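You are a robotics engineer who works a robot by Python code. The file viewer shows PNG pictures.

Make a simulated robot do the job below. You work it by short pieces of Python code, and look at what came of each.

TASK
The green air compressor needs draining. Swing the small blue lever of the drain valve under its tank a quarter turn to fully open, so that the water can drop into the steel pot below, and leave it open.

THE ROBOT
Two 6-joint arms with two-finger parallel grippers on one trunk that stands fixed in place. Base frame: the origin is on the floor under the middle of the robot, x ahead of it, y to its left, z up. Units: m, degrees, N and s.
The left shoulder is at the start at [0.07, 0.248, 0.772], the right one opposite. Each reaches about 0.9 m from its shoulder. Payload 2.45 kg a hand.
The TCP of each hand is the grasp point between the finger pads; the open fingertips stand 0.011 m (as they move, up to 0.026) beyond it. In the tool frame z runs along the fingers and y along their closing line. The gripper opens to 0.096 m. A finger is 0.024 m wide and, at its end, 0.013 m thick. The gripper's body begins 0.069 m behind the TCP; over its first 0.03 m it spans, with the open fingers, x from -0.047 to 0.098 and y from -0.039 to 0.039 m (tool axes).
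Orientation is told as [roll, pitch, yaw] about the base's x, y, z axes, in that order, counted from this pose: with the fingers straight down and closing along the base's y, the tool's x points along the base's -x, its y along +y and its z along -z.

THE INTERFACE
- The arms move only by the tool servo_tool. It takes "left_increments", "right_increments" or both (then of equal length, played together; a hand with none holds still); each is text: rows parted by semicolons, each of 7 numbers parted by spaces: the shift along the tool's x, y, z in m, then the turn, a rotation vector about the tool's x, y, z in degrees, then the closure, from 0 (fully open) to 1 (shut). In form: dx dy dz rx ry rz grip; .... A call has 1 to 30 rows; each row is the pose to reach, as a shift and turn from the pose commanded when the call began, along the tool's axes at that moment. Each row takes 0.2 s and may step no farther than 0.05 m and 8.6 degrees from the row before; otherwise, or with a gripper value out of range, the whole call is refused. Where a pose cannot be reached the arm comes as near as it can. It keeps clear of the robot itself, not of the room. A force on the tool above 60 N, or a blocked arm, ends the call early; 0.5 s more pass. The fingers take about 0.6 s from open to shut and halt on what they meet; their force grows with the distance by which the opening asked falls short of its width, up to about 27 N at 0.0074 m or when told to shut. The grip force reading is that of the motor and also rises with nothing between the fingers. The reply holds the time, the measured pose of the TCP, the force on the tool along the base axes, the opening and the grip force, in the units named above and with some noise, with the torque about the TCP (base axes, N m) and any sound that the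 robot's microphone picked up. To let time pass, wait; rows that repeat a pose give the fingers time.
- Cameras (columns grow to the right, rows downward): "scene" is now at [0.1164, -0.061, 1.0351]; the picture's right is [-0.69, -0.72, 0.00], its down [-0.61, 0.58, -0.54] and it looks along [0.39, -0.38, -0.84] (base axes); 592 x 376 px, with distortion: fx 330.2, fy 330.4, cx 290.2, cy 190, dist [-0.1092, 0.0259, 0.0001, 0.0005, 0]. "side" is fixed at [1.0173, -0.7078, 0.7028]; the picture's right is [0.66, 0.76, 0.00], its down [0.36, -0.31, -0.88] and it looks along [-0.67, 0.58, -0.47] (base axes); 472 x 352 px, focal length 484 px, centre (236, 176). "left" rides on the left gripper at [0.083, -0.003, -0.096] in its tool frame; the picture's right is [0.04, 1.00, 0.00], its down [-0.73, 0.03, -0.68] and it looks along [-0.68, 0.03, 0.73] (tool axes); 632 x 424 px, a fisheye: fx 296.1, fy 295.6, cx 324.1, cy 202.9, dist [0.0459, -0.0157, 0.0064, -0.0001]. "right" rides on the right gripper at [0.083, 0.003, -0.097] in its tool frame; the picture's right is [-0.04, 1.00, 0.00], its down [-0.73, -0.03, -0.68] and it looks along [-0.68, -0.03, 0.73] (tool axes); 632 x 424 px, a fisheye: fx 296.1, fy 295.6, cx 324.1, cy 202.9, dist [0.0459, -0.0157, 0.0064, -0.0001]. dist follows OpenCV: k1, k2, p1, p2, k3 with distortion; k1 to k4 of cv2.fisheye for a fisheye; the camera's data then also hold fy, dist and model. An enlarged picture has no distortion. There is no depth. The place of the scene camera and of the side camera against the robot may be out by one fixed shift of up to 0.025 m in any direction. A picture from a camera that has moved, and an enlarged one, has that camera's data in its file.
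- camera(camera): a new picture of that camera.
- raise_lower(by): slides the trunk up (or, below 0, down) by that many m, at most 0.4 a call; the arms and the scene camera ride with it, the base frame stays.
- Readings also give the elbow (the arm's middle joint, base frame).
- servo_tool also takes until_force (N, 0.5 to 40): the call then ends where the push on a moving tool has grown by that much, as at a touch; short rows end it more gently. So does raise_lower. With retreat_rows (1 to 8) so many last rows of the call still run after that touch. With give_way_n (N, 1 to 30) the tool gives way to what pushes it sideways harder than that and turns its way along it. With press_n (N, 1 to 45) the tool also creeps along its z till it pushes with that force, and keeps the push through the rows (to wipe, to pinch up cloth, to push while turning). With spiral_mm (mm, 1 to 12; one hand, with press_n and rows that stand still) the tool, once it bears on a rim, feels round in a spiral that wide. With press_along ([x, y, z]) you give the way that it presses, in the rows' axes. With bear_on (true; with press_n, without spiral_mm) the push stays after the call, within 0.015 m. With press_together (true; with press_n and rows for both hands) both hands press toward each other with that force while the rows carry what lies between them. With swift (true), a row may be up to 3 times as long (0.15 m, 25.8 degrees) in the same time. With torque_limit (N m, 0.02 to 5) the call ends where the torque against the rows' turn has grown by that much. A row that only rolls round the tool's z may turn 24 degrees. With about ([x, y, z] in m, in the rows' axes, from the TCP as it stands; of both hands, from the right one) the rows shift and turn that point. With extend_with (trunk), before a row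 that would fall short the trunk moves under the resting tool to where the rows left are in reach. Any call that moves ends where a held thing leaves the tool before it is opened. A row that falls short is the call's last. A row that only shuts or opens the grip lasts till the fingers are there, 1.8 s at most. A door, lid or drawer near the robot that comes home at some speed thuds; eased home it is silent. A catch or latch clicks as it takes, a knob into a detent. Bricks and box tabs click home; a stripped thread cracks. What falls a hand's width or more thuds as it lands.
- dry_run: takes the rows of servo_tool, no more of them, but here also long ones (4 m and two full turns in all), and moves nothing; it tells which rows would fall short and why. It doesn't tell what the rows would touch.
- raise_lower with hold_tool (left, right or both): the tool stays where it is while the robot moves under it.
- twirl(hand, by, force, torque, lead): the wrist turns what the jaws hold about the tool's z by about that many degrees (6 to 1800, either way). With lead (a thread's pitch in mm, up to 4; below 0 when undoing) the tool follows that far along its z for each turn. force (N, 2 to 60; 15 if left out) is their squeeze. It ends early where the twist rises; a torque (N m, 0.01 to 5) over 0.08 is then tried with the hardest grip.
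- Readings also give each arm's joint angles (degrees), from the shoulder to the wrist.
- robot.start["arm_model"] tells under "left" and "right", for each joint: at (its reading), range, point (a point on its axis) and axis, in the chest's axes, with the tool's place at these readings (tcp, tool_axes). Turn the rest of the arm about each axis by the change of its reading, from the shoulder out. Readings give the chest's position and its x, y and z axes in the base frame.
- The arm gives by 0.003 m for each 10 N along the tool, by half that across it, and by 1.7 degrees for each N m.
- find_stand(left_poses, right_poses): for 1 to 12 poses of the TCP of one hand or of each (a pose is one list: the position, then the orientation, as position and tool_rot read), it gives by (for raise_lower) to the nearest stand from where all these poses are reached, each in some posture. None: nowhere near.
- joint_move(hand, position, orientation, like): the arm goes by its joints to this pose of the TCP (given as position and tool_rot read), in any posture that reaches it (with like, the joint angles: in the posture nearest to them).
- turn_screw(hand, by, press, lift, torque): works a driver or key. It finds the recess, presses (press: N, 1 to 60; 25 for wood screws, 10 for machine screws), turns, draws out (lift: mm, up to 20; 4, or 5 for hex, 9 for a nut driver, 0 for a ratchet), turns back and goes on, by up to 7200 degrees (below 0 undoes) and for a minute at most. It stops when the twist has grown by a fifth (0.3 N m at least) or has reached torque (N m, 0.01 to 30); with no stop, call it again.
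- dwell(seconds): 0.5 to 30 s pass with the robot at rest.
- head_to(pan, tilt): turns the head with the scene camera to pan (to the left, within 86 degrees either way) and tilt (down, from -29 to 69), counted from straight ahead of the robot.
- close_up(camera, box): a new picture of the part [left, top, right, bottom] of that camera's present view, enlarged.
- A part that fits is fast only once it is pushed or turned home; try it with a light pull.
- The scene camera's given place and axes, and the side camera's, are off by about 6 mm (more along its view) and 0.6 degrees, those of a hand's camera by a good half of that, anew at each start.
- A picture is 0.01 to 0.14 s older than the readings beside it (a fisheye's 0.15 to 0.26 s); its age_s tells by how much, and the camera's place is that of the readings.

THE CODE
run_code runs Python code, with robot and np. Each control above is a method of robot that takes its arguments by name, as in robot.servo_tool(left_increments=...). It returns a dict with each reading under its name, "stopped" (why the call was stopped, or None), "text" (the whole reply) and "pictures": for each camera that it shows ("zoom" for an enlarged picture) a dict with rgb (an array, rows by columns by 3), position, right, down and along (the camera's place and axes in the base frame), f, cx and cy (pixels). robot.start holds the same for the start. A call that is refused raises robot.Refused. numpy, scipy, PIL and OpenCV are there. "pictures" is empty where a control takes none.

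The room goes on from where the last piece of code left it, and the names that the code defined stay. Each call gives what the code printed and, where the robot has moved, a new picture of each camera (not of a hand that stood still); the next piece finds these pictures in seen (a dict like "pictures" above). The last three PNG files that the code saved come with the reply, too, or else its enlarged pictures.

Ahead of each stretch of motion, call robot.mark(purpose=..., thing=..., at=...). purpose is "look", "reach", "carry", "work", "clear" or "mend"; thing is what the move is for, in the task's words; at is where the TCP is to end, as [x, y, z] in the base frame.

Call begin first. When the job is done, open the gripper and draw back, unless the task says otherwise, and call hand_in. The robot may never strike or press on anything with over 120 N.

Request:
begin()

```text
The code runs in /workdir/runs/start0.
clock: 0.0
left_position: [0.4473, 0.2477, 0.4697]
left_tool_rot: [0.2, 0.2, 0.0]
left_wrist_force: [0.5, -0.3, 0.3]
left_wrist_torque: [0.03, -0.04, -0.01]
left_gripper_width: 0.0961
left_finger_force: 0.0
left_joint angles: [128.8, 0.0, 0.0, 123.0, 0.0, -5.6, 0.0]
left_elbow: [0.3821, 0.2476, 0.9838]
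right_position: [0.3168, -0.3411, 0.4692]
right_tool_rot: [0.1, 0.1, 0.0]
right_wrist_force: [0.4, -0.3, 0.1]
right_wrist_torque: [-0.02, 0.0, 0.01]
right_gripper_width: 0.0959
right_finger_force: 0.1
right_joint angles: [134.5, 40.8, 0.0, 143.9, 59.9, 31.9, -87.3]
right_elbow: [0.2958, -0.4901, 0.9497]
trunk travel left (down, up): [-0.257, 0.583]
chest position: [0.0031, -0.0012, 0.7716]
chest axes: [[1.0, 0.0002, -0.0034], [-0.0002, 1.0, 0.0009], [0.0034, -0.0009, 1.0]]
head pan, tilt: [-43.7, 56.8]
at 0 s; pictures: scene, right, left, side
```

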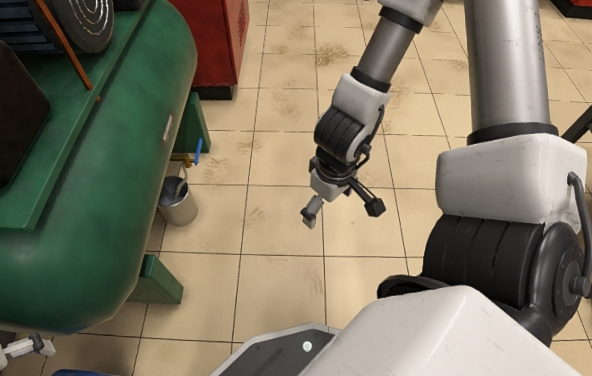

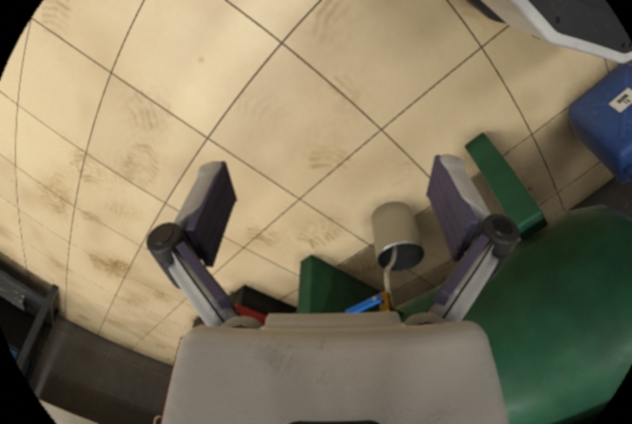

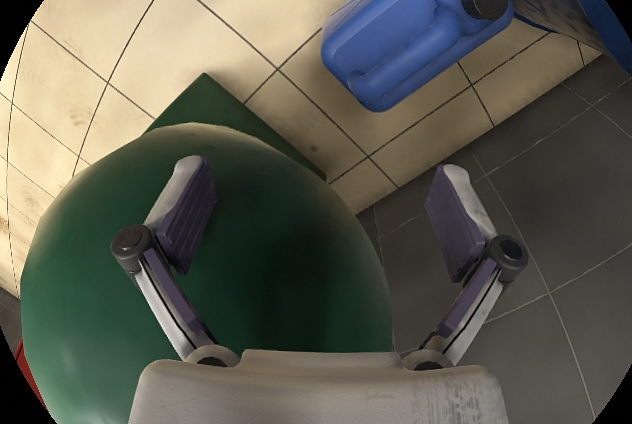

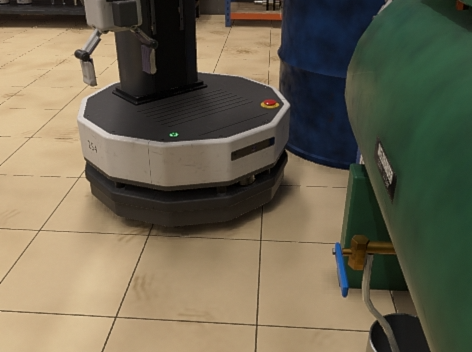

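```python
from PIL import Image
print(robot.start.keys())
for k,p in robot.start['pictures'].items():
    print(k,{a:b for a,b in p.items() if a!='rgb'})
z1=robot.close_up(camera='scene',box=[150,120,240,200])
z2=robot.close_up(camera='side',box=[310,215,420,325])
z3=robot.close_up(camera='right',box=[325,250,425,325])
for i,z in enumerate([z1,z2,z3]):
    p=z['pictures']['zoom']; print({a:b for a,b in p.items() if a!='rgb'},p['rgb'].shape)
    Image.fromarray(p['rgb']).save(f'z{i}.png')
print(robot.start['arm_model'])
```

```text
dict_keys(['stopped', 'text', 'clock', 'left_position', 'left_tool_rot', 'left_wrist_force', 'left_wrist_torque', 'left_gripper_width', 'left_finger_force', 'left_joint angles', 'left_elbow', 'right_position', 'right_tool_rot', 'right_wrist_force', 'right_wrist_torque', 'right_gripper_width', 'right_finger_force', 'right_joint angles', 'right_elbow', 'trunk travel left (down, up)', 'chest position', 'chest axes', 'head pan, tilt', 'pictures', 'arm_model'])
scene {'position': array([ 0.1164, -0.061 ,  1.0351]), 'right': array([-0.6908, -0.723 ,  0.0017]), 'down': array([-0.6072,  0.5789, -0.5443]), 'along': array([ 0.3926, -0.377 , -0.8389]), 'f': 330.2, 'cx': 290.2, 'cy': 190.0, 'fy': 330.4, 'dist': array([-1.092e-01,  2.590e-02,  1.000e-04,  5.000e-04,  0.000e+00]), 'model': 'radial', 'age_s': 0.026}
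right {'position': array([ 0.2332, -0.3367,  0.5654]), 'right': array([0.04  , 0.9992, 0.0033]), 'down': array([ 0.735 , -0.0316,  0.6772]), 'along': array([ 0.6769, -0.0247, -0.7358]), 'f': 296.1, 'cx': 324.1, 'cy': 202.9, 'fy': 295.6, 'dist': array([ 0.0459, -0.0157,  0.0064, -0.0001]), 'model': 'fisheye', 'age_s': 0.206}
left {'position': array([0.3639, 0.2455, 0.5652]), 'right': array([-3.910e-02,  9.992e-01,  3.000e-04]), 'down': array([0.734 , 0.0285, 0.6785]), 'along': array([ 0.678 ,  0.0268, -0.7346]), 'f': 296.1, 'cx': 324.1, 'cy': 202.9, 'fy': 295.6, 'dist': array([ 0.0459, -0.0157,  0.0064, -0.0001]), 'model': 'fisheye', 'age_s': 0.24}
side {'position': array([ 1.0173, -0.7078,  0.7028]), 'right': array([0.6558, 0.755 , 0.    ]), 'down': array([ 0.357 , -0.3101, -0.8811]), 'along': array([-0.6652,  0.5778, -0.4729]), 'f': 483.6, 'cx': 236.0, 'cy': 176.0, 'age_s': 0.07}
{'position': array([ 0.1164, -0.061 ,  1.0351]), 'right': array([-0.6908, -0.723 ,  0.0017]), 'down': array([-0.6072,  0.5789, -0.5443]), 'along': array([ 0.3926, -0.377 , -0.8389]), 'f': 1529.5, 'cx': 745.6, 'cy': 332.4, 'age_s': 0.026} (380, 592, 3)
{'position': array([ 1.0173, -0.7078,  0.7028]), 'right': array([0.6558, 0.755 , 0.    ]), 'down': array([ 0.357 , -0.3101, -0.8811]), 'along': array([-0.6652,  0.5778, -0.4729]), 'f': 1547.4, 'cx': -176.8, 'cy': -124.8, 'age_s': 0.07} (352, 472, 3)
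{'position': array([ 0.2332, -0.3367,  0.5654]), 'right': array([0.04  , 0.9992, 0.0033]), 'down': array([ 0.735 , -0.0316,  0.6772]), 'along': array([ 0.6769, -0.0247, -0.7358]), 'f': 1712.6, 'cx': -5.5, 'cy': -207.9, 'age_s': 0.206} (632, 632, 3)
{'left': {'at': [128.81, 0.0, 0.0, 123.04, -0.01, -5.64, 0.01], 'range': [[-66.0, 170.0], [-23.0, 147.0], [0.0, 0.0], [2.0, 144.0], [-164.0, 164.0], [-115.0, 115.0], [-172.0, 172.0]], 'point': [[0.0674, 0.1766, 0.0003], [0.0674, 0.2489, 0.0003], [0.155, 0.249, 0.0712], [0.3789, 0.2491, 0.2127], [0.4201, 0.249, 0.1169], [0.4421, 0.2488, -0.0936], [0.4424, 0.2488, -0.1486]], 'axis': [[0.0, -1.0, 0.0009], [-0.6294, 0.0007, 0.7771], [0.0, 0.0, 0.0], [0.0, 1.0, -0.0009], [-0.1039, 0.0009, 0.9946], [-0.0002, -1.0, 0.0009], [-0.0056, 0.0009, 1.0]], 'slides': [False, False, False, False, False, False, False], 'tcp': [0.4433, 0.2487, -0.3002], 'tool_axes': [[-1.0, 0.0, -0.0056], [0.0, 1.0, -0.0009], [0.0056, -0.0009, -1.0]]}, 'right': {'at': [134.51, 40.8, 0.0, 143.93, 59.9, 31.87, -87.32], 'range': [[-66.0, 170.0], [-23.0, 147.0], [0.0, 0.0], [2.0, 144.0], [-164.0, 164.0], [-115.0, 115.0], [-172.0, 172.0]], 'point': [[0.0674, -0.1752, 0.0006], [0.0674, -0.2475, 0.0007], [0.1281, -0.3212, 0.0608], [0.2914, -0.4929, 0.179], [0.3168, -0.4523, 0.0863], [0.3124, -0.3407, -0.0934], [0.3127, -0.3407, -0.1484]], 'axis': [[0.0, -1.0, 0.0009], [0.7034, -0.0006, -0.7108], [0.0, 0.0, 0.0], [0.4644, 0.7574, 0.4589], [-0.0207, 0.5273, -0.8494], [-0.9989, -0.0468, -0.0047], [0.0047, -0.0001, -1.0]], 'slides': [False, False, False, False, False, False, False], 'tcp': [0.3134, -0.3408, -0.3], 'tool_axes': [[-1.0, -0.0001, -0.0047], [-0.0001, 1.0, -0.0001], [0.0047, -0.0001, -1.0]]}}
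at 0 s; pictures: z0.png, z1.png, z2.png
```

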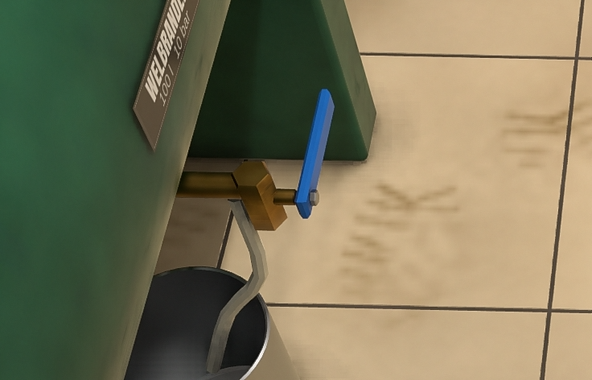

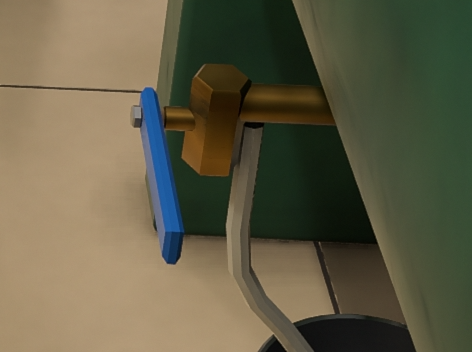

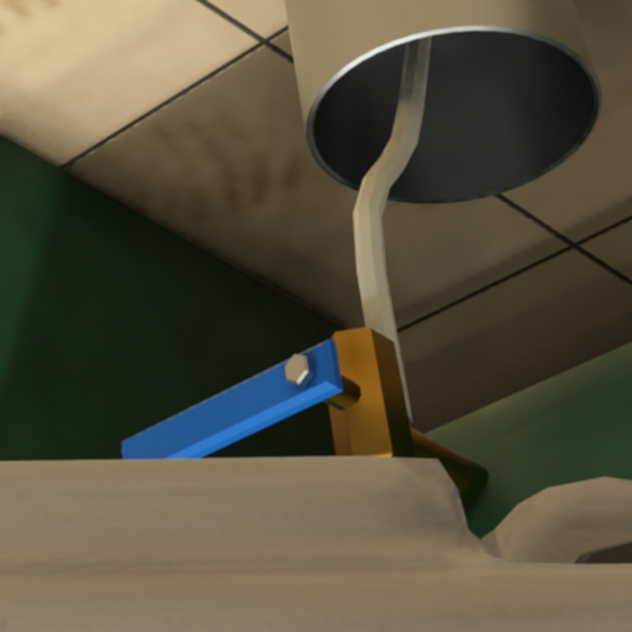

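```python
z1=robot.close_up(camera='scene',box=[170,130,220,175])
z2=robot.close_up(camera='side',box=[320,228,390,303])
z3=robot.close_up(camera='right',box=[340,280,400,320])
Z=[z['pictures']['zoom'] for z in (z1,z2,z3)]
for i,p in enumerate(Z):
    print({a:b for a,b in p.items() if a!='rgb'},p['rgb'].shape)
    im=Image.fromarray(p['rgb']); im=im.resize((im.width*2,im.height*2),Image.LANCZOS); im.save(f'z{i}.png')
```

```text
{'position': array([ 0.1164, -0.061 ,  1.0351]), 'right': array([-0.6908, -0.723 ,  0.0017]), 'down': array([-0.6072,  0.5789, -0.5443]), 'along': array([ 0.3926, -0.377 , -0.8389]), 'f': 2724.0, 'cx': 1092.3, 'cy': 503.6, 'age_s': 0.026} (380, 592, 3)
{'position': array([ 1.0173, -0.7078,  0.7028]), 'right': array([0.6558, 0.755 , 0.    ]), 'down': array([ 0.357 , -0.3101, -0.8811]), 'along': array([-0.6652,  0.5778, -0.4729]), 'f': 2269.5, 'cx': -322.5, 'cy': -244.1, 'age_s': 0.07} (352, 472, 3)
{'position': array([ 0.2332, -0.3367,  0.5654]), 'right': array([0.04  , 0.9992, 0.0033]), 'down': array([ 0.735 , -0.0316,  0.6772]), 'along': array([ 0.6769, -0.0247, -0.7358]), 'f': 2357.6, 'cx': -72.3, 'cy': -497.3, 'age_s': 0.206} (632, 632, 3)
at 0 s; pictures: z0.png, z1.png, z2.png
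```

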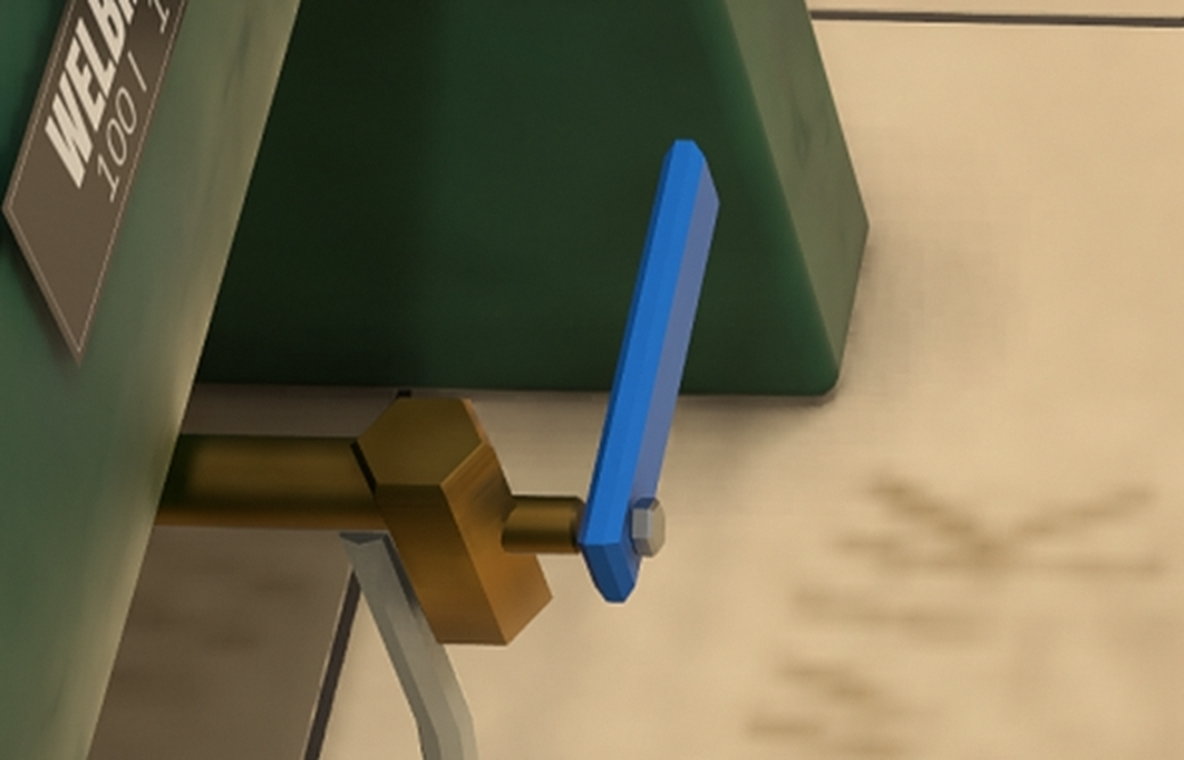

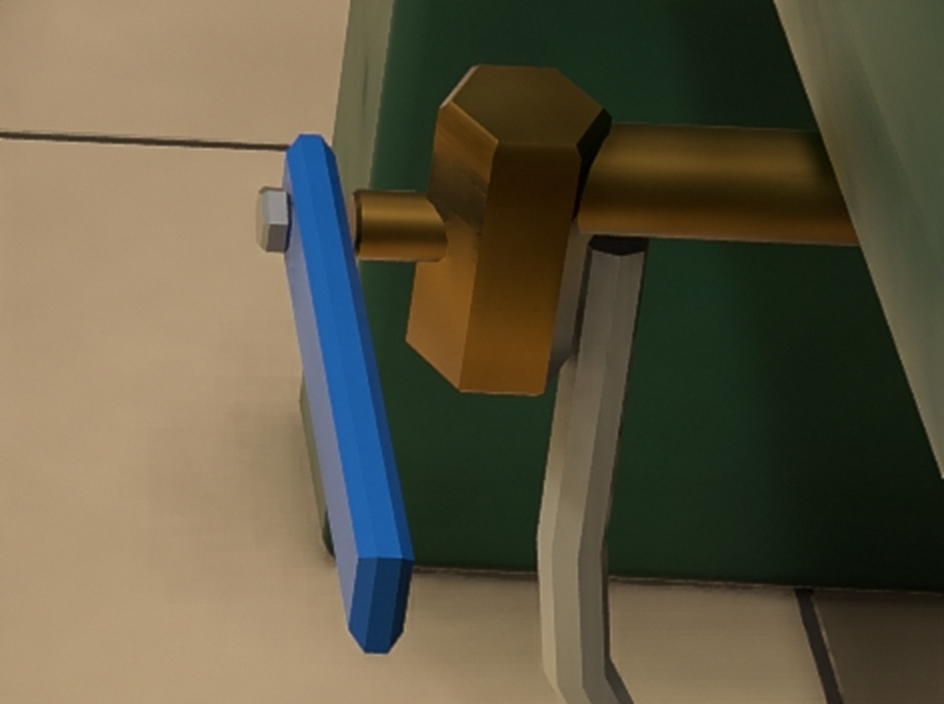

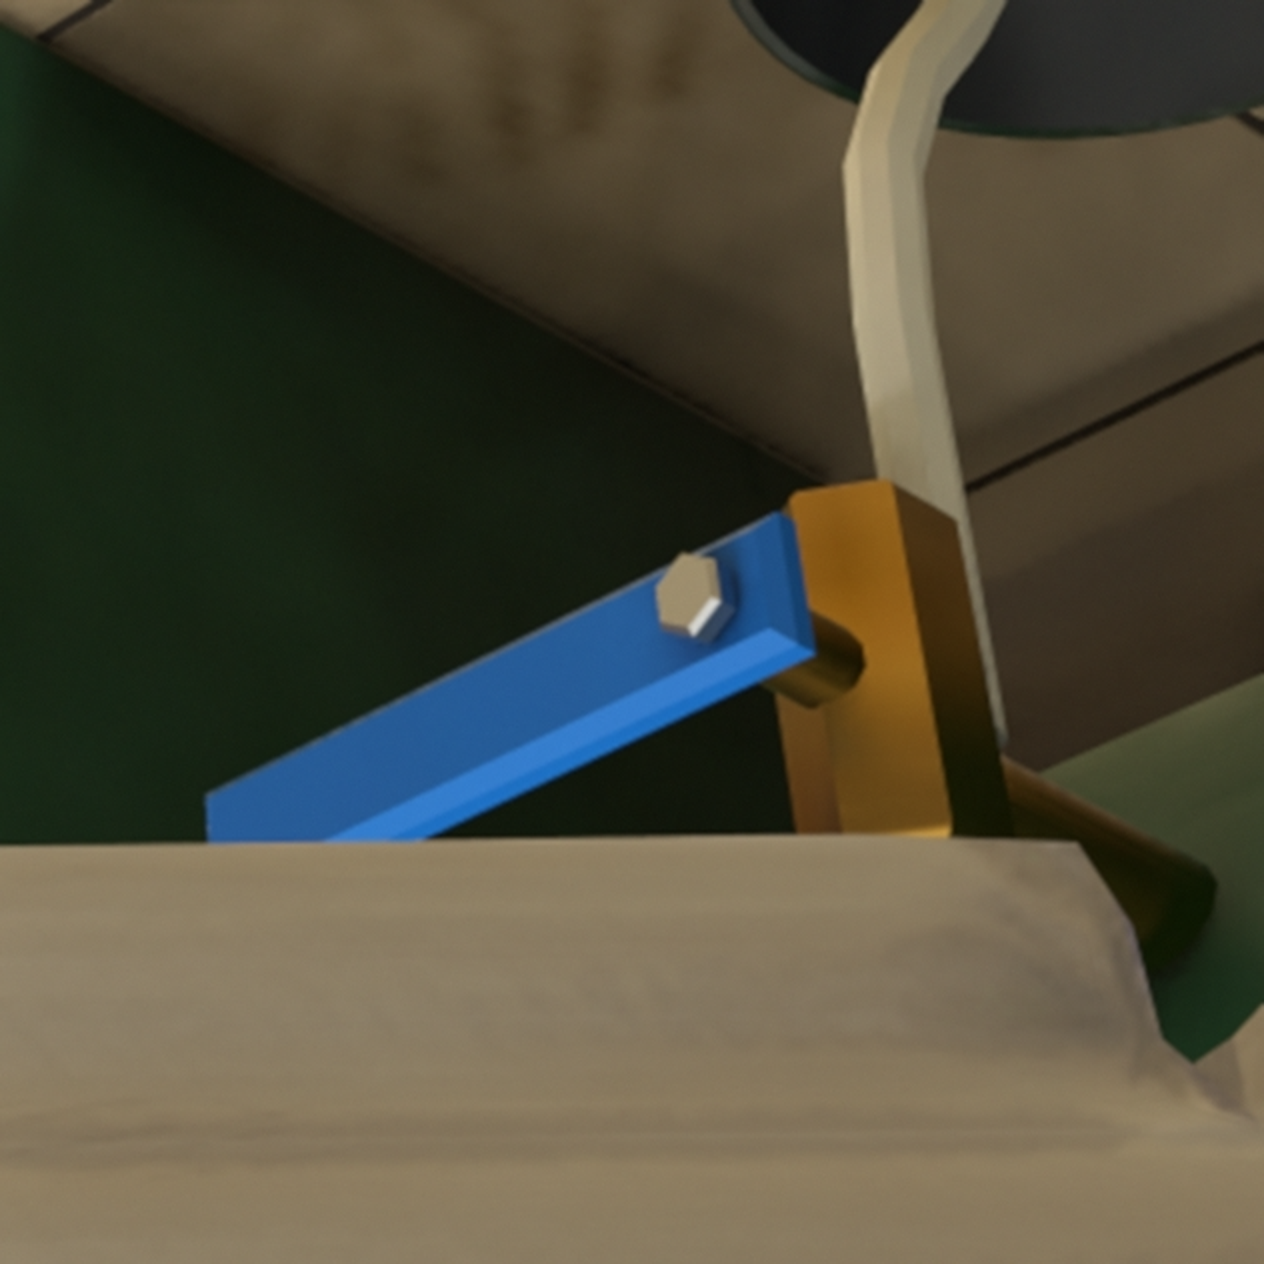

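```python
np.set_printoptions(precision=4,suppress=True)
def ray(p,u,v,s=1):
    u=(u+0.5)/s-0.5; v=(v+0.5)/s-0.5
    d=p['along']+p['right']*(u-p['cx'])/p['f']+p['down']*(v-p['cy'])/p['f']
    return np.array(p['position']),d/np.linalg.norm(d)
def tri(rs):
    A=sum(np.eye(3)-np.outer(d,d) for o,d in rs); b=sum((np.eye(3)-np.outer(d,d))@o for o,d in rs)
    x=np.linalg.solve(A,b)
    return x,[round(float(np.linalg.norm(np.cross(x-o,d))),4) for o,d in rs]
pts={'nut':[(657,528),(263,220),(688,594)],
 'top_root':[(602,544),(310,135),(795,645)],
 'top_tip':[(686,141),(388,558),None],
 'hex_top':[(424,441),(525,106),None],
 'face_tip_bot':[(719,203),(350,625),(207,797)],
 'face_root_top':[(627,536),(288,152),(770,630)],
}
P={}
for k,v in pts.items():
    rs=[ray(Z[i],*uv,2) if uv else None for i,uv in enumerate(v)]
    print(k,'all',tri([r for r in rs if r]))
    P[k]=tri(rs[:2])[0]
    print('   sc+side',tri(rs[:2]))
    if rs[2]: print('   sc+r',tri([rs[0],rs[2]]),' side+r',tri(rs[1:]))
d=P['top_tip']-P['top_root'];print(d,np.linalg.norm(d),np.degrees(np.arctan2(d[1],d[0])))
d=P['hex_top']-P['nut'];print(d,np.linalg.norm(d),np.degrees(np.arctan2(d[1],d[0])))
def onz(r,z): o,d=r; return o+d*(z-o[2])/d[2]
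a=onz(ray(Z[0],200,384,2),0);b=onz(ray(Z[0],825,396,2),0);print(a,b,np.degrees(np.arctan2(*(a-b)[1::-1])))
a=onz(ray(Z[1],940,590,2),0);b=onz(ray(Z[1],420,568,2),0);print(a,b,np.degrees(np.arctan2(*(a-b)[1::-1])))
zz=robot.close_up(camera='scene',box=[0,0,300,376])
zz2=robot.close_up(camera='side',box=[236,0,472,352])
zz3=robot.close_up(camera='right',box=[280,120,632,424])
W=[z['pictures']['zoom'] for z in (zz,zz2,zz3)]
for i,p in enumerate(W):
    print({a:b for a,b in p.items() if a in('f','cx','cy')},p['rgb'].shape)
    im=Image.fromarray(p['rgb']); im=im.resize((im.width*2,im.height*2),Image.LANCZOS); im.save(f'z{i}.png')
```

```text
nut all (array([ 0.7061, -0.2665,  0.3072]), [0.0019, 0.0009, 0.0016])
   sc+side (array([ 0.7063, -0.2675,  0.3067]), [0.0012, 0.0012])
   sc+r (array([ 0.7011, -0.2664,  0.3111]), [0.0006, 0.0006])  side+r (array([ 0.7068, -0.2655,  0.307 ]), [0.0007, 0.0007])
top_root all (array([ 0.7038, -0.2557,  0.3149]), [0.0022, 0.0016, 0.0008])
   sc+side (array([ 0.704 , -0.2562,  0.3147]), [0.0019, 0.0019])
   sc+r (array([ 0.6992, -0.2561,  0.318 ]), [0.0004, 0.0004])  side+r (array([ 0.7049, -0.2547,  0.3149]), [0.0002, 0.0002])
top_tip all (array([ 0.7676, -0.3191,  0.3144]), [0.0009, 0.0009])
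   sc+side (array([ 0.7676, -0.3191,  0.3144]), [0.0009, 0.0009])
hex_top all (array([ 0.7307, -0.2438,  0.3285]), [0.0015, 0.0015])
   sc+side (array([ 0.7307, -0.2438,  0.3285]), [0.0015, 0.0015])
face_tip_bot all (array([ 0.7632, -0.318 ,  0.3008]), [0.0022, 0.0007, 0.0022])
   sc+side (array([ 0.7637, -0.3196,  0.3009]), [0.001, 0.001])
   sc+r (array([ 0.7583, -0.3173,  0.3046]), [0.0016, 0.0016])  side+r (array([ 0.7636, -0.3166,  0.3002]), [0.001, 0.001])
face_root_top all (array([ 0.703 , -0.2592,  0.3137]), [0.0027, 0.0015, 0.0018])
   sc+side (array([ 0.7035, -0.2605,  0.3135]), [0.0019, 0.0019])
   sc+r (array([ 0.6972, -0.2594,  0.318 ]), [0.0012, 0.0012])  side+r (array([ 0.7039, -0.2576,  0.3132]), [0.0004, 0.0004])
[ 0.0636 -0.0629 -0.0003] 0.08945589599670724 -44.652152533454014
[0.0244 0.0237 0.0218] 0.04039337500686786 44.11153805441188
[ 1.0671 -0.3005  0.    ] [ 0.9587 -0.4088  0.    ] 44.974394087976634
[0.6551 0.0832 0.    ] [0.5732 0.0001 0.    ] 45.404321279443515
{'f': 299.8, 'cx': 306.1, 'cy': 191.9} (380, 592, 3)
{'f': 483.6, 'cx': 236.0, 'cy': 176.0} (352, 472, 3)
{'f': 244.5, 'cx': 107.5, 'cy': 107.5} (632, 632, 3)
at 0 s; pictures: z0.png, z1.png, z2.png
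```

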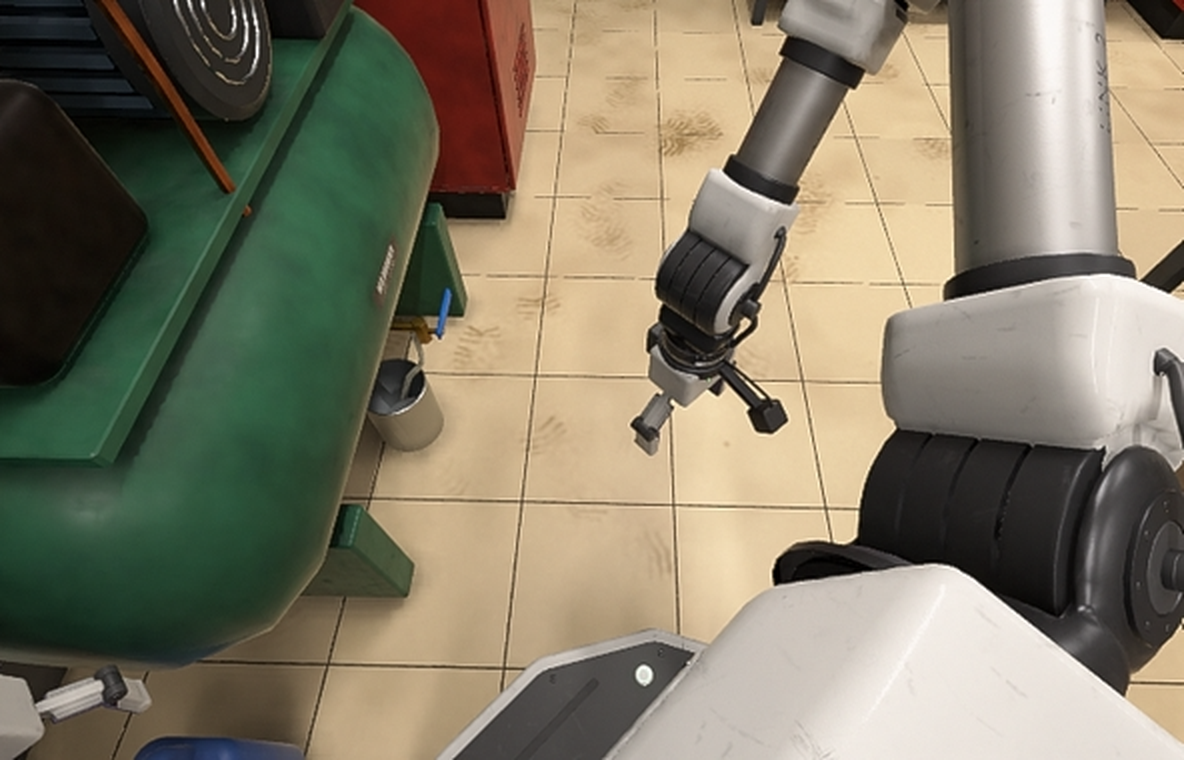

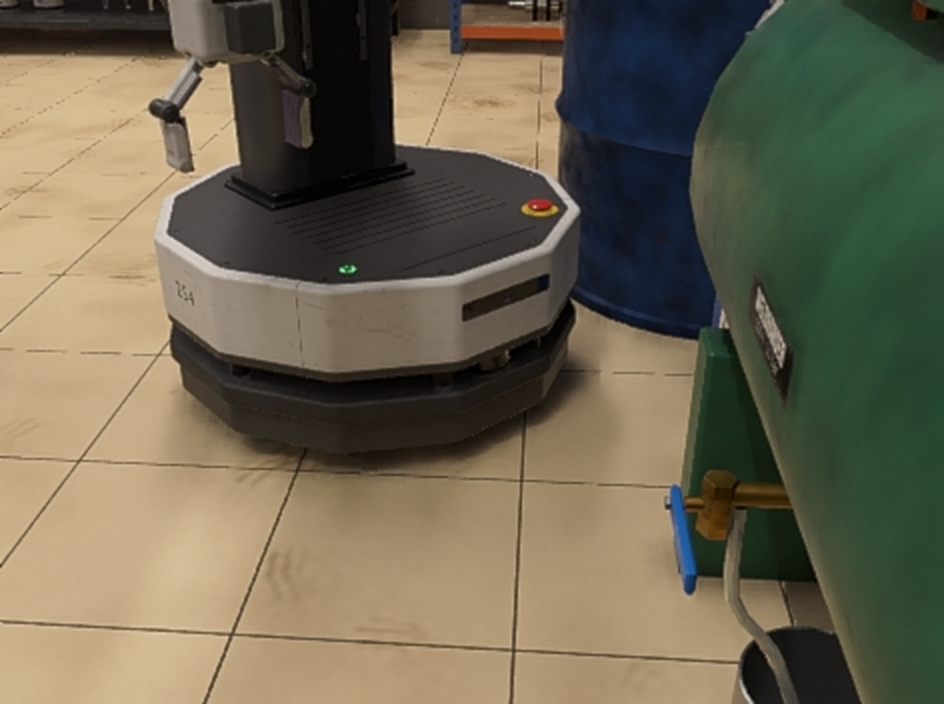

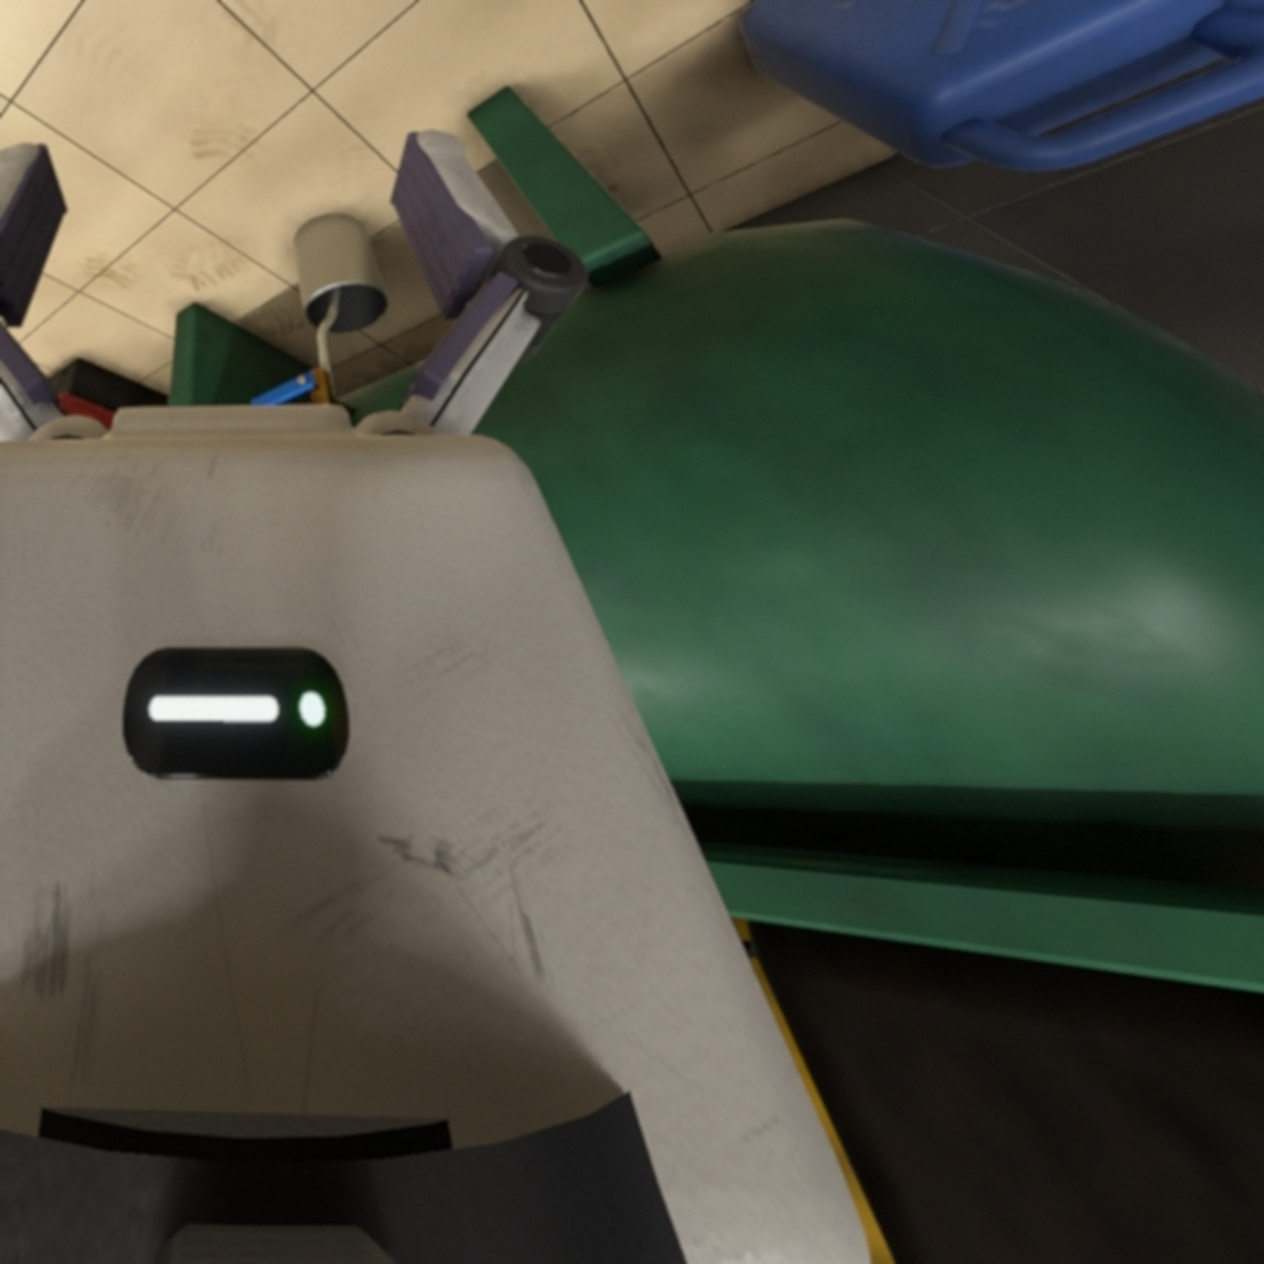

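```python
import cv2
from scipy.spatial.transform import Rotation as Rot
from scipy.optimize import least_squares
A=np.array([1,1,0])/2**.5; L=np.array([1,-1,0])/2**.5; U=np.array([0,0,1.])
def rayf(p,u,v):
    K=np.array([[p['f'],0,p['cx']],[0,p.get('fy',p['f']),p['cy']],[0,0,1]])
    if p.get('model')=='fisheye': x=cv2.fisheye.undistortPoints(np.array([[[u,v]]],float),K,np.array(p['dist']))[0,0]
    elif 'dist' in p: x=cv2.undistortPoints(np.array([[[u,v]]],float),K,np.array(p['dist']))[0,0]
    else: x=[(u-p['cx'])/p['f'],(v-p['cy'])/p['f']]
    d=p['along']+p['right']*x[0]+p['down']*x[1]
    return np.array(p['position']),d/np.linalg.norm(d)
S=robot.start['pictures']
sil=[ray(Z[0],300,0,2),ray(Z[0],88,758,2),ray(Z[1],775,0,2),ray(Z[1],943,478,2)]
sil+=[ray(W[0],*uv,2) for uv in[(438,140),(425,85),(385,30),(320,570),(272,630),(190,662),(100,667)]]
sil+=[ray(W[1],*uv,2) for uv in[(692,180),(712,90),(750,35)]]
sil+=[ray(W[2],*uv,2) for uv in[(850,219),(720,232),(1100,288),(1240,370)]]
sil+=[rayf(S['left'],*uv) for uv in[(192,123),(260,143),(340,192),(378,250),(392,320),(100,160),(40,220),(22,290)]]
def res(x):
    a,z,r,l0,l1=x
    out=[]
    for o,d in sil:
        ls=np.linspace(l0,l1,400)[:,None]*L+a*A+z*U
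        out.append(np.min(np.linalg.norm(np.cross(ls-o,d),axis=1))-r)
    return out
f=least_squares(res,[0.55,0.49,0.2,0.4,0.97]);print(f.x,np.array(f.fun))
tank=f.x
piv=np.array([0.711,-0.2615,0.306]);print(piv@A,piv@L)
R0=np.diag([-1.,1,-1])
def R_of(rpy): return Rot.from_euler('xyz',rpy,degrees=True).as_matrix()@R0
def rpy_of(R): return Rot.from_matrix(R@R0.T).as_euler('xyz',degrees=True)
def pose(th,sx,r=0.055,back=0):
    # th>0: lever goes up
    Q=Rot.from_rotvec(-A*np.radians(th)).as_matrix()
    x=sx*L; R=np.column_stack([x,np.cross(A,x),A])
    return piv+Q@(L*r)-A*back,Q@R
print(pose(90,1)[0])
for sx in(1,-1):
  for ths in([0,45,90],[0,-45,-90]):
    ps=[pose(0,sx,back=0.08)]+[pose(t,sx) for t in ths]
    print(sx,ths,robot.find_stand(right_poses=[list(map(float,np.r_[p,rpy_of(R)])) for p,R in ps])['text'])
```

```text
[0.5593 0.4234 0.2019 0.3865 1.0145] [-0.0028 -0.0021 -0.0051 -0.0046 -0.0015 -0.0004  0.0008  0.0086  0.0157
  0.0015 -0.0132  0.0008  0.008   0.0086  0.0056  0.0001 -0.0033 -0.0088
  0.0042 -0.0037  0.001   0.0028  0.0029 -0.005  -0.003  -0.007 ]
0.3178444981433531 0.6876613447039174
[ 0.711  -0.2615  0.361 ]
solution.py:74: UserWarning: Gimbal lock detected. Setting third angle to zero since it is not possible to uniquely determine all angles.
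1 [0, 45, 90] by: -0.2
1 [0, -45, -90] by: -0.2
-1 [0, 45, 90] by: -0.2
-1 [0, -45, -90] by: -0.2
at 0 s; pictures: scene, side
```

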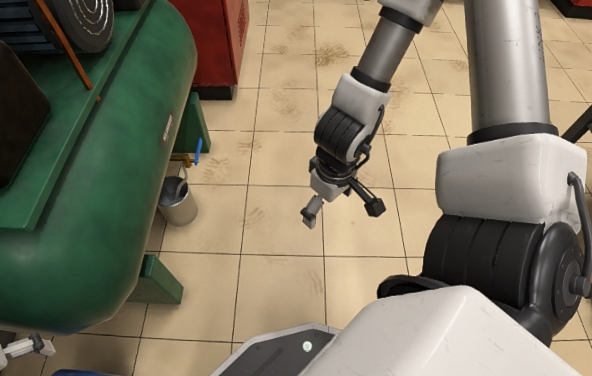

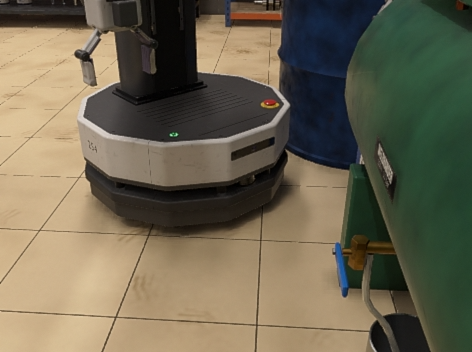

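```python
import warnings; warnings.filterwarnings('ignore')
M=robot.start['arm_model']
def fk(q,side='right',chest=np.array([0.0031,-0.0012,0.7716])):
    m=M[side]; R=np.eye(3); t=np.zeros(3); js=[]
    for i in range(7):
        ax=np.array(m['axis'][i]); p=np.array(m['point'][i]); js.append(R@p+t+chest)
        if np.linalg.norm(ax)<.5: continue
        Q=Rot.from_rotvec(ax/np.linalg.norm(ax)*np.radians(q[i]-m['at'][i])).as_matrix()
        t=t+R@(p-Q@p); R=R@Q
    return R@np.array(m['tcp'])+t+chest,R@np.array(m['tool_axes']).T,js
idx=[0,1,3,4,5,6]
def ik(p,R,q0,dz):
    ch=np.array([0.0031,-0.0012,0.7716+dz])
    def full(x): q=np.zeros(7); q[idx]=x; return q
    def r(x):
        pp,RR,_=fk(full(x),chest=ch); return np.r_[(pp-p)*5,Rot.from_matrix(RR@R.T).as_rotvec()]
    s=least_squares(r,np.array(q0)[idx]); q=full(s.x)
    return q,np.linalg.norm(s.fun),fk(q,chest=ch)[2]
for dz in(-0.2,-0.23):
  for sx in(-1,1):
    print('dz',dz,'sx',sx)
    q=np.array(M['right']['at']); p0=np.array([0.3168,-0.3411,0.4692+dz]); p1,R1=pose(0,sx,back=0.08)
    rv=Rot.from_matrix(R0.T@R1).as_rotvec()
    for k,s in enumerate(np.linspace(0,1,21)):
        q,e,js=ik(p0+s*(p1-p0),R0@Rot.from_rotvec(rv*s).as_matrix(),q,dz)
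        if k%2==0: print('  ',round(s,2),q.round(0),round(e,3),js[3].round(2))
    q,e,js=ik(*pose(0,sx),q,dz); qg=q; print('   grasp',q.round(0),round(e,3),js[3].round(2))
    for sg in(1,-1):
        q=qg
        for t in range(0,91,15): q,e,js=ik(*pose(sg*t,sx),q,dz)
        print('   end',sg,q.round(0),round(e,3),js[3].round(2))
```

```text
dz -0.2 sx -1
   0.0 [134.  40.   0. 144.  59.  31. -86.] 0.0 [ 0.3  -0.49  0.75]
   0.1 [ 137.   48.    0.  138.   70.   26. -101.] 0.0 [ 0.26 -0.53  0.74]
   0.2 [ 138.   52.    0.  131.   85.   19. -116.] 0.0 [ 0.25 -0.55  0.72]
   0.3 [ 137.   54.    0.  124.  118.   11. -148.] 0.0 [ 0.24 -0.55  0.72]
   0.4 [ 134.   53.    0.  118.  193.   11. -220.] 0.0 [ 0.26 -0.55  0.71]
   0.5 [ 129.   50.    0.  111.  229.   22. -250.] 0.0 [ 0.28 -0.54  0.7 ]
   0.6 [ 123.   46.    0.  103.  243.   36. -258.] 0.0 [ 0.31 -0.52  0.69]
   0.7 [ 116.   42.    0.   96.  254.   49. -259.] 0.0 [ 0.33 -0.5   0.67]
   0.8 [ 109.   38.    0.   88.  263.   62. -257.] 0.0 [ 0.36 -0.48  0.64]
   0.9 [ 102.   34.    0.   79.  272.   73. -252.] 0.0 [ 0.38 -0.46  0.61]
   1.0 [  95.   29.    0.   69.  283.   81. -246.] 0.0 [ 0.4  -0.43  0.57]
   grasp [  92.   21.    0.   60.  291.   77. -240.] 0.0 [ 0.42 -0.38  0.55]
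   end 1 [ 105.   21.    0.   82.  292.   76. -341.] 0.0 [ 0.42 -0.38  0.64]
   end -1 [  88.   17.    0.   66.  296.   81. -160.] 0.0 [ 0.43 -0.36  0.53]
dz -0.2 sx 1
   0.0 [134.  40.   0. 144.  59.  31. -86.] 0.0 [ 0.3  -0.49  0.75]
   0.1 [133.  35.   0. 144.  38.  35. -75.] 0.0 [ 0.32 -0.47  0.76]
   0.2 [131.  34.   0. 144.  22.  42. -70.] 0.0 [ 0.33 -0.46  0.75]
   0.3 [128.  34.   0. 142.   8.  50. -72.] 0.0 [ 0.33 -0.46  0.74]
   0.4 [125.  36.   0. 139.  -5.  55. -76.] 0.0 [ 0.34 -0.47  0.72]
   0.5 [122.  38.   0. 133. -18.  59. -80.] 0.0 [ 0.34 -0.48  0.7 ]
   0.6 [118.  39.   0. 126. -33.  61. -81.] 0.0 [ 0.34 -0.48  0.68]
   0.7 [114.  38.   0. 116. -47.  63. -79.] 0.0 [ 0.35 -0.48  0.67]
   0.8 [109.  36.   0. 104. -60.  68. -75.] 0.0 [ 0.37 -0.47  0.64]
   0.9 [103.  33.   0.  89. -70.  74. -71.] 0.0 [ 0.38 -0.45  0.61]
   1.0 [ 95.  29.   0.  69. -77.  81. -66.] 0.0 [ 0.4  -0.43  0.57]
   grasp [ 92.  21.   0.  59. -69.  77. -60.] 0.0 [ 0.42 -0.38  0.55]
   end 1 [ 105.   21.    0.   82.  -68.   76. -161.] 0.0 [ 0.42 -0.38  0.64]
   end -1 [ 88.  17.   0.  66. -64.  81.  20.] 0.0 [ 0.43 -0.36  0.53]
dz -0.23 sx -1
   0.0 [134.  40.   0. 144.  59.  31. -86.] 0.0 [ 0.3  -0.49  0.72]
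   0.1 [ 138.   48.    0.  138.   72.   26. -102.] 0.0 [ 0.26 -0.53  0.71]
   0.2 [ 140.   53.    0.  131.   87.   20. -118.] 0.0 [ 0.24 -0.55  0.7 ]
   0.3 [ 139.   55.    0.  125.  117.   13. -147.] 0.0 [ 0.24 -0.55  0.69]
   0.4 [ 136.   54.    0.  118.  181.   11. -207.] 0.0 [ 0.25 -0.55  0.68]
   0.5 [ 132.   51.    0.  112.  222.   21. -243.] 0.0 [ 0.27 -0.54  0.68]
   0.6 [ 126.   48.    0.  105.  239.   34. -254.] 0.0 [ 0.29 -0.53  0.67]
   0.7 [ 120.   44.    0.   98.  251.   47. -256.] 0.0 [ 0.32 -0.51  0.65]
   0.8 [ 113.   40.    0.   90.  261.   59. -255.] 0.0 [ 0.35 -0.49  0.63]
   0.9 [ 107.   35.    0.   82.  270.   70. -251.] 0.0 [ 0.37 -0.47  0.6 ]
   1.0 [ 100.   31.    0.   73.  281.   79. -246.] 0.0 [ 0.39 -0.44  0.57]
   grasp [  97.   21.    0.   64.  289.   76. -241.] 0.0 [ 0.42 -0.39  0.55]
   end 1 [ 110.   21.    0.   85.  291.   74. -341.] 0.0 [ 0.41 -0.39  0.63]
   end -1 [  93.   18.    0.   71.  295.   80. -161.] 0.0 [ 0.43 -0.37  0.53]
dz -0.23 sx 1
   0.0 [134.  40.   0. 144.  59.  31. -86.] 0.0 [ 0.3  -0.49  0.72]
   0.1 [133.  36.   0. 144.  39.  35. -76.] 0.0 [ 0.31 -0.47  0.73]
   0.2 [132.  34.   0. 144.  23.  42. -72.] 0.0 [ 0.32 -0.46  0.73]
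   0.3 [130.  35.   0. 143.  10.  49. -74.] 0.0 [ 0.33 -0.46  0.72]
   0.4 [128.  37.   0. 140.  -3.  54. -78.] 0.0 [ 0.33 -0.47  0.7 ]
   0.5 [125.  39.   0. 135. -17.  57. -82.] 0.0 [ 0.33 -0.49  0.68]
   0.6 [122.  41.   0. 128. -32.  58. -83.] 0.0 [ 0.33 -0.49  0.67]
   0.7 [118.  40.   0. 118. -47.  60. -80.] 0.0 [ 0.34 -0.49  0.65]
   0.8 [114.  38.   0. 106. -61.  65. -76.] 0.0 [ 0.35 -0.48  0.63]
   0.9 [108.  35.   0.  92. -72.  71. -71.] 0.0 [ 0.37 -0.46  0.61]
   1.0 [100.  31.   0.  73. -79.  79. -66.] 0.0 [ 0.39 -0.44  0.57]
   grasp [ 97.  21.   0.  64. -71.  76. -61.] 0.0 [ 0.42 -0.39  0.55]
   end 1 [ 110.   21.    0.   85.  -69.   74. -161.] 0.0 [ 0.41 -0.39  0.63]
   end -1 [ 93.  18.   0.  71. -65.  80.  19.] 0.0 [ 0.43 -0.37  0.53]
at 0 s; pictures: none, as the robot has not moved
```

```python
pre,Rg=pose(0,1,back=0.07)
robot.mark(purpose='reach',thing='small blue lever of the drain valve',at=[float(v) for v in pre])
r=robot.raise_lower(by=-0.2,hold_tool='left')
print(r['text'])
```

```text
clock: 3.5
left_position: [0.4452, 0.2484, 0.4701]
left_tool_rot: [0.2, 0.2, 0.0]
left_wrist_force: [-0.5, 0.6, -0.9]
left_wrist_torque: [0.0, 0.01, 0.01]
left_gripper_width: 0.0961
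left_finger_force: 0.1
left_joint angles: [158.5, 0.0, 0.0, 122.5, -0.1, -35.9, 0.1]
left_elbow: [0.2374, 0.2468, 0.9095]
right_position: [0.3162, -0.3405, 0.2689]
right_tool_rot: [0.1, 0.2, 0.0]
right_wrist_force: [0.6, 0.0, 0.1]
right_wrist_torque: [0.02, 0.0, 0.0]
right_gripper_width: 0.0959
right_finger_force: 0.0
right_joint angles: [134.3, 40.4, 0.0, 143.7, 60.0, 31.5, -87.3]
right_elbow: [0.2966, -0.4892, 0.7492]
trunk travel left (down, up): [-0.057, 0.783]
chest position: [0.0028, -0.0003, 0.5725]
chest axes: [[1.0, 0.0, -0.003], [0.0, 1.0, 0.0009], [0.003, -0.0009, 1.0]]
head pan, tilt: [-43.7, 56.8]
at 4 s; pictures: scene, right, side
```

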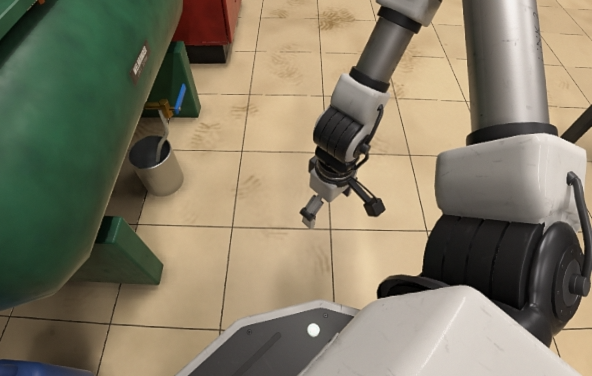

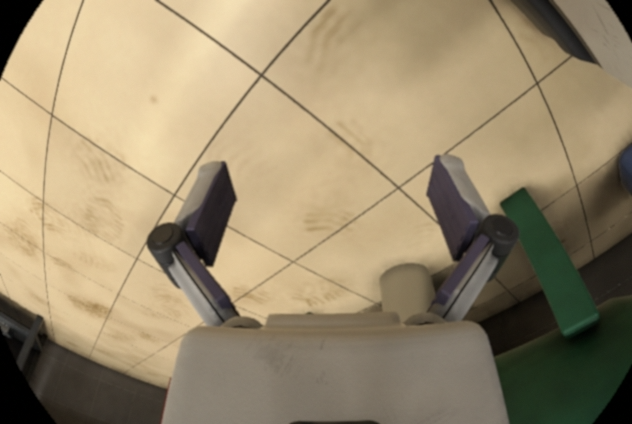

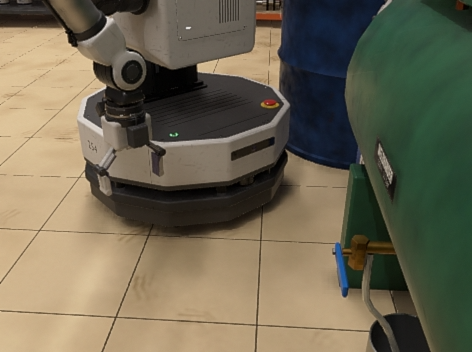

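```python
def rows(p0,Rc,poses,grips):
    out=[]
    for (p,R),g in zip(poses,grips):
        d=Rc.T@(p-p0); rv=np.degrees(Rot.from_matrix(Rc.T@R).as_rotvec())
        out.append(' '.join(f'{v:.5f}' for v in d)+' '+' '.join(f'{v:.3f}' for v in rv)+f' {g:.3f}')
    return '; '.join(out)
pc=np.array(r['right_position']); Rc=R_of(r['right_tool_rot'])
rv=Rot.from_matrix(Rc.T@Rg).as_rotvec()
N=22
w=np.ones(N); w[[0,-1]]=0.35; w[[1,-2]]=0.7; ss=np.cumsum(w)/w.sum()
path=[(pc+(s+0.25*s*(1-s))*(pre-pc),Rc@Rot.from_rotvec(rv*s).as_matrix()) for s in ss]
q=np.array(r['right_joint angles'])
for p,R in path:
    q,e,js=ik(p,R,q,-0.2); cam=p+R@[0.1,0,-0.096]
    print(q.round(0),round(e,4),'a',round(p@A,3),'cam',cam.round(2))
txt=rows(pc,Rc,path,0.5*ss)
print(robot.dry_run(right_increments=txt)['text'])
z=robot.close_up(camera='scene',box=[135,75,205,130]);Zs=z['pictures']['zoom']
im=Image.fromarray(Zs['rgb']); im.resize((im.width*2,im.height*2),Image.LANCZOS).save('z0.png')
```

```text
[134.  38.   0. 143.  56.  31. -84.] 0.0 a -0.011 cam [ 0.22 -0.34  0.36]
[133.  36.   0. 143.  49.  31. -80.] 0.0 a -0.0 cam [ 0.23 -0.35  0.36]
[133.  33.   0. 143.  39.  33. -75.] 0.0 a 0.016 cam [ 0.25 -0.35  0.35]
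[132.  32.   0. 142.  30.  35. -71.] 0.0 a 0.032 cam [ 0.27 -0.36  0.34]
[131.  31.   0. 141.  23.  38. -69.] 0.0 a 0.047 cam [ 0.29 -0.37  0.34]
[130.  30.   0. 140.  16.  42. -68.] 0.0 a 0.062 cam [ 0.31 -0.38  0.33]
[128.  30.   0. 139.   9.  45. -69.] 0.0 a 0.077 cam [ 0.33 -0.39  0.32]
[127.  31.   0. 137.   3.  49. -70.] 0.0 a 0.091 cam [ 0.35 -0.4   0.31]
[125.  31.   0. 135.  -4.  51. -71.] 0.0 a 0.105 cam [ 0.37 -0.41  0.31]
[124.  32.   0. 132. -10.  54. -73.] 0.0 a 0.119 cam [ 0.4  -0.42  0.3 ]
[122.  33.   0. 129. -17.  56. -74.] 0.0 a 0.132 cam [ 0.42 -0.43  0.3 ]
[120.  34.   0. 126. -24.  58. -75.] 0.0 a 0.145 cam [ 0.45 -0.44  0.29]
[118.  34.   0. 122. -31.  59. -76.] 0.0 a 0.158 cam [ 0.48 -0.45  0.29]
[116.  34.   0. 117. -38.  61. -76.] 0.0 a 0.17 cam [ 0.5  -0.46  0.29]
[114.  34.   0. 112. -45.  63. -75.] 0.0 a 0.182 cam [ 0.53 -0.47  0.29]
[111.  34.   0. 107. -52.  65. -74.] 0.0 a 0.194 cam [ 0.56 -0.47  0.29]
[109.  33.   0. 101. -58.  67. -72.] 0.0 a 0.205 cam [ 0.59 -0.48  0.29]
[106.  32.   0.  94. -63.  70. -71.] 0.0 a 0.216 cam [ 0.62 -0.48  0.29]
[103.  31.   0.  87. -68.  73. -69.] 0.0 a 0.227 cam [ 0.65 -0.49  0.29]
[ 99.  30.   0.  78. -72.  77. -67.] 0.0 a 0.237 cam [ 0.67 -0.49  0.3 ]
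[ 96.  29.   0.  72. -75.  79. -66.] 0.0 a 0.244 cam [ 0.69 -0.49  0.3 ]
[ 95.  28.   0.  68. -76.  81. -65.] 0.0 a 0.248 cam [ 0.7  -0.49  0.31]
every row is in reach
at 4 s; pictures: scene, side, z0.png
```

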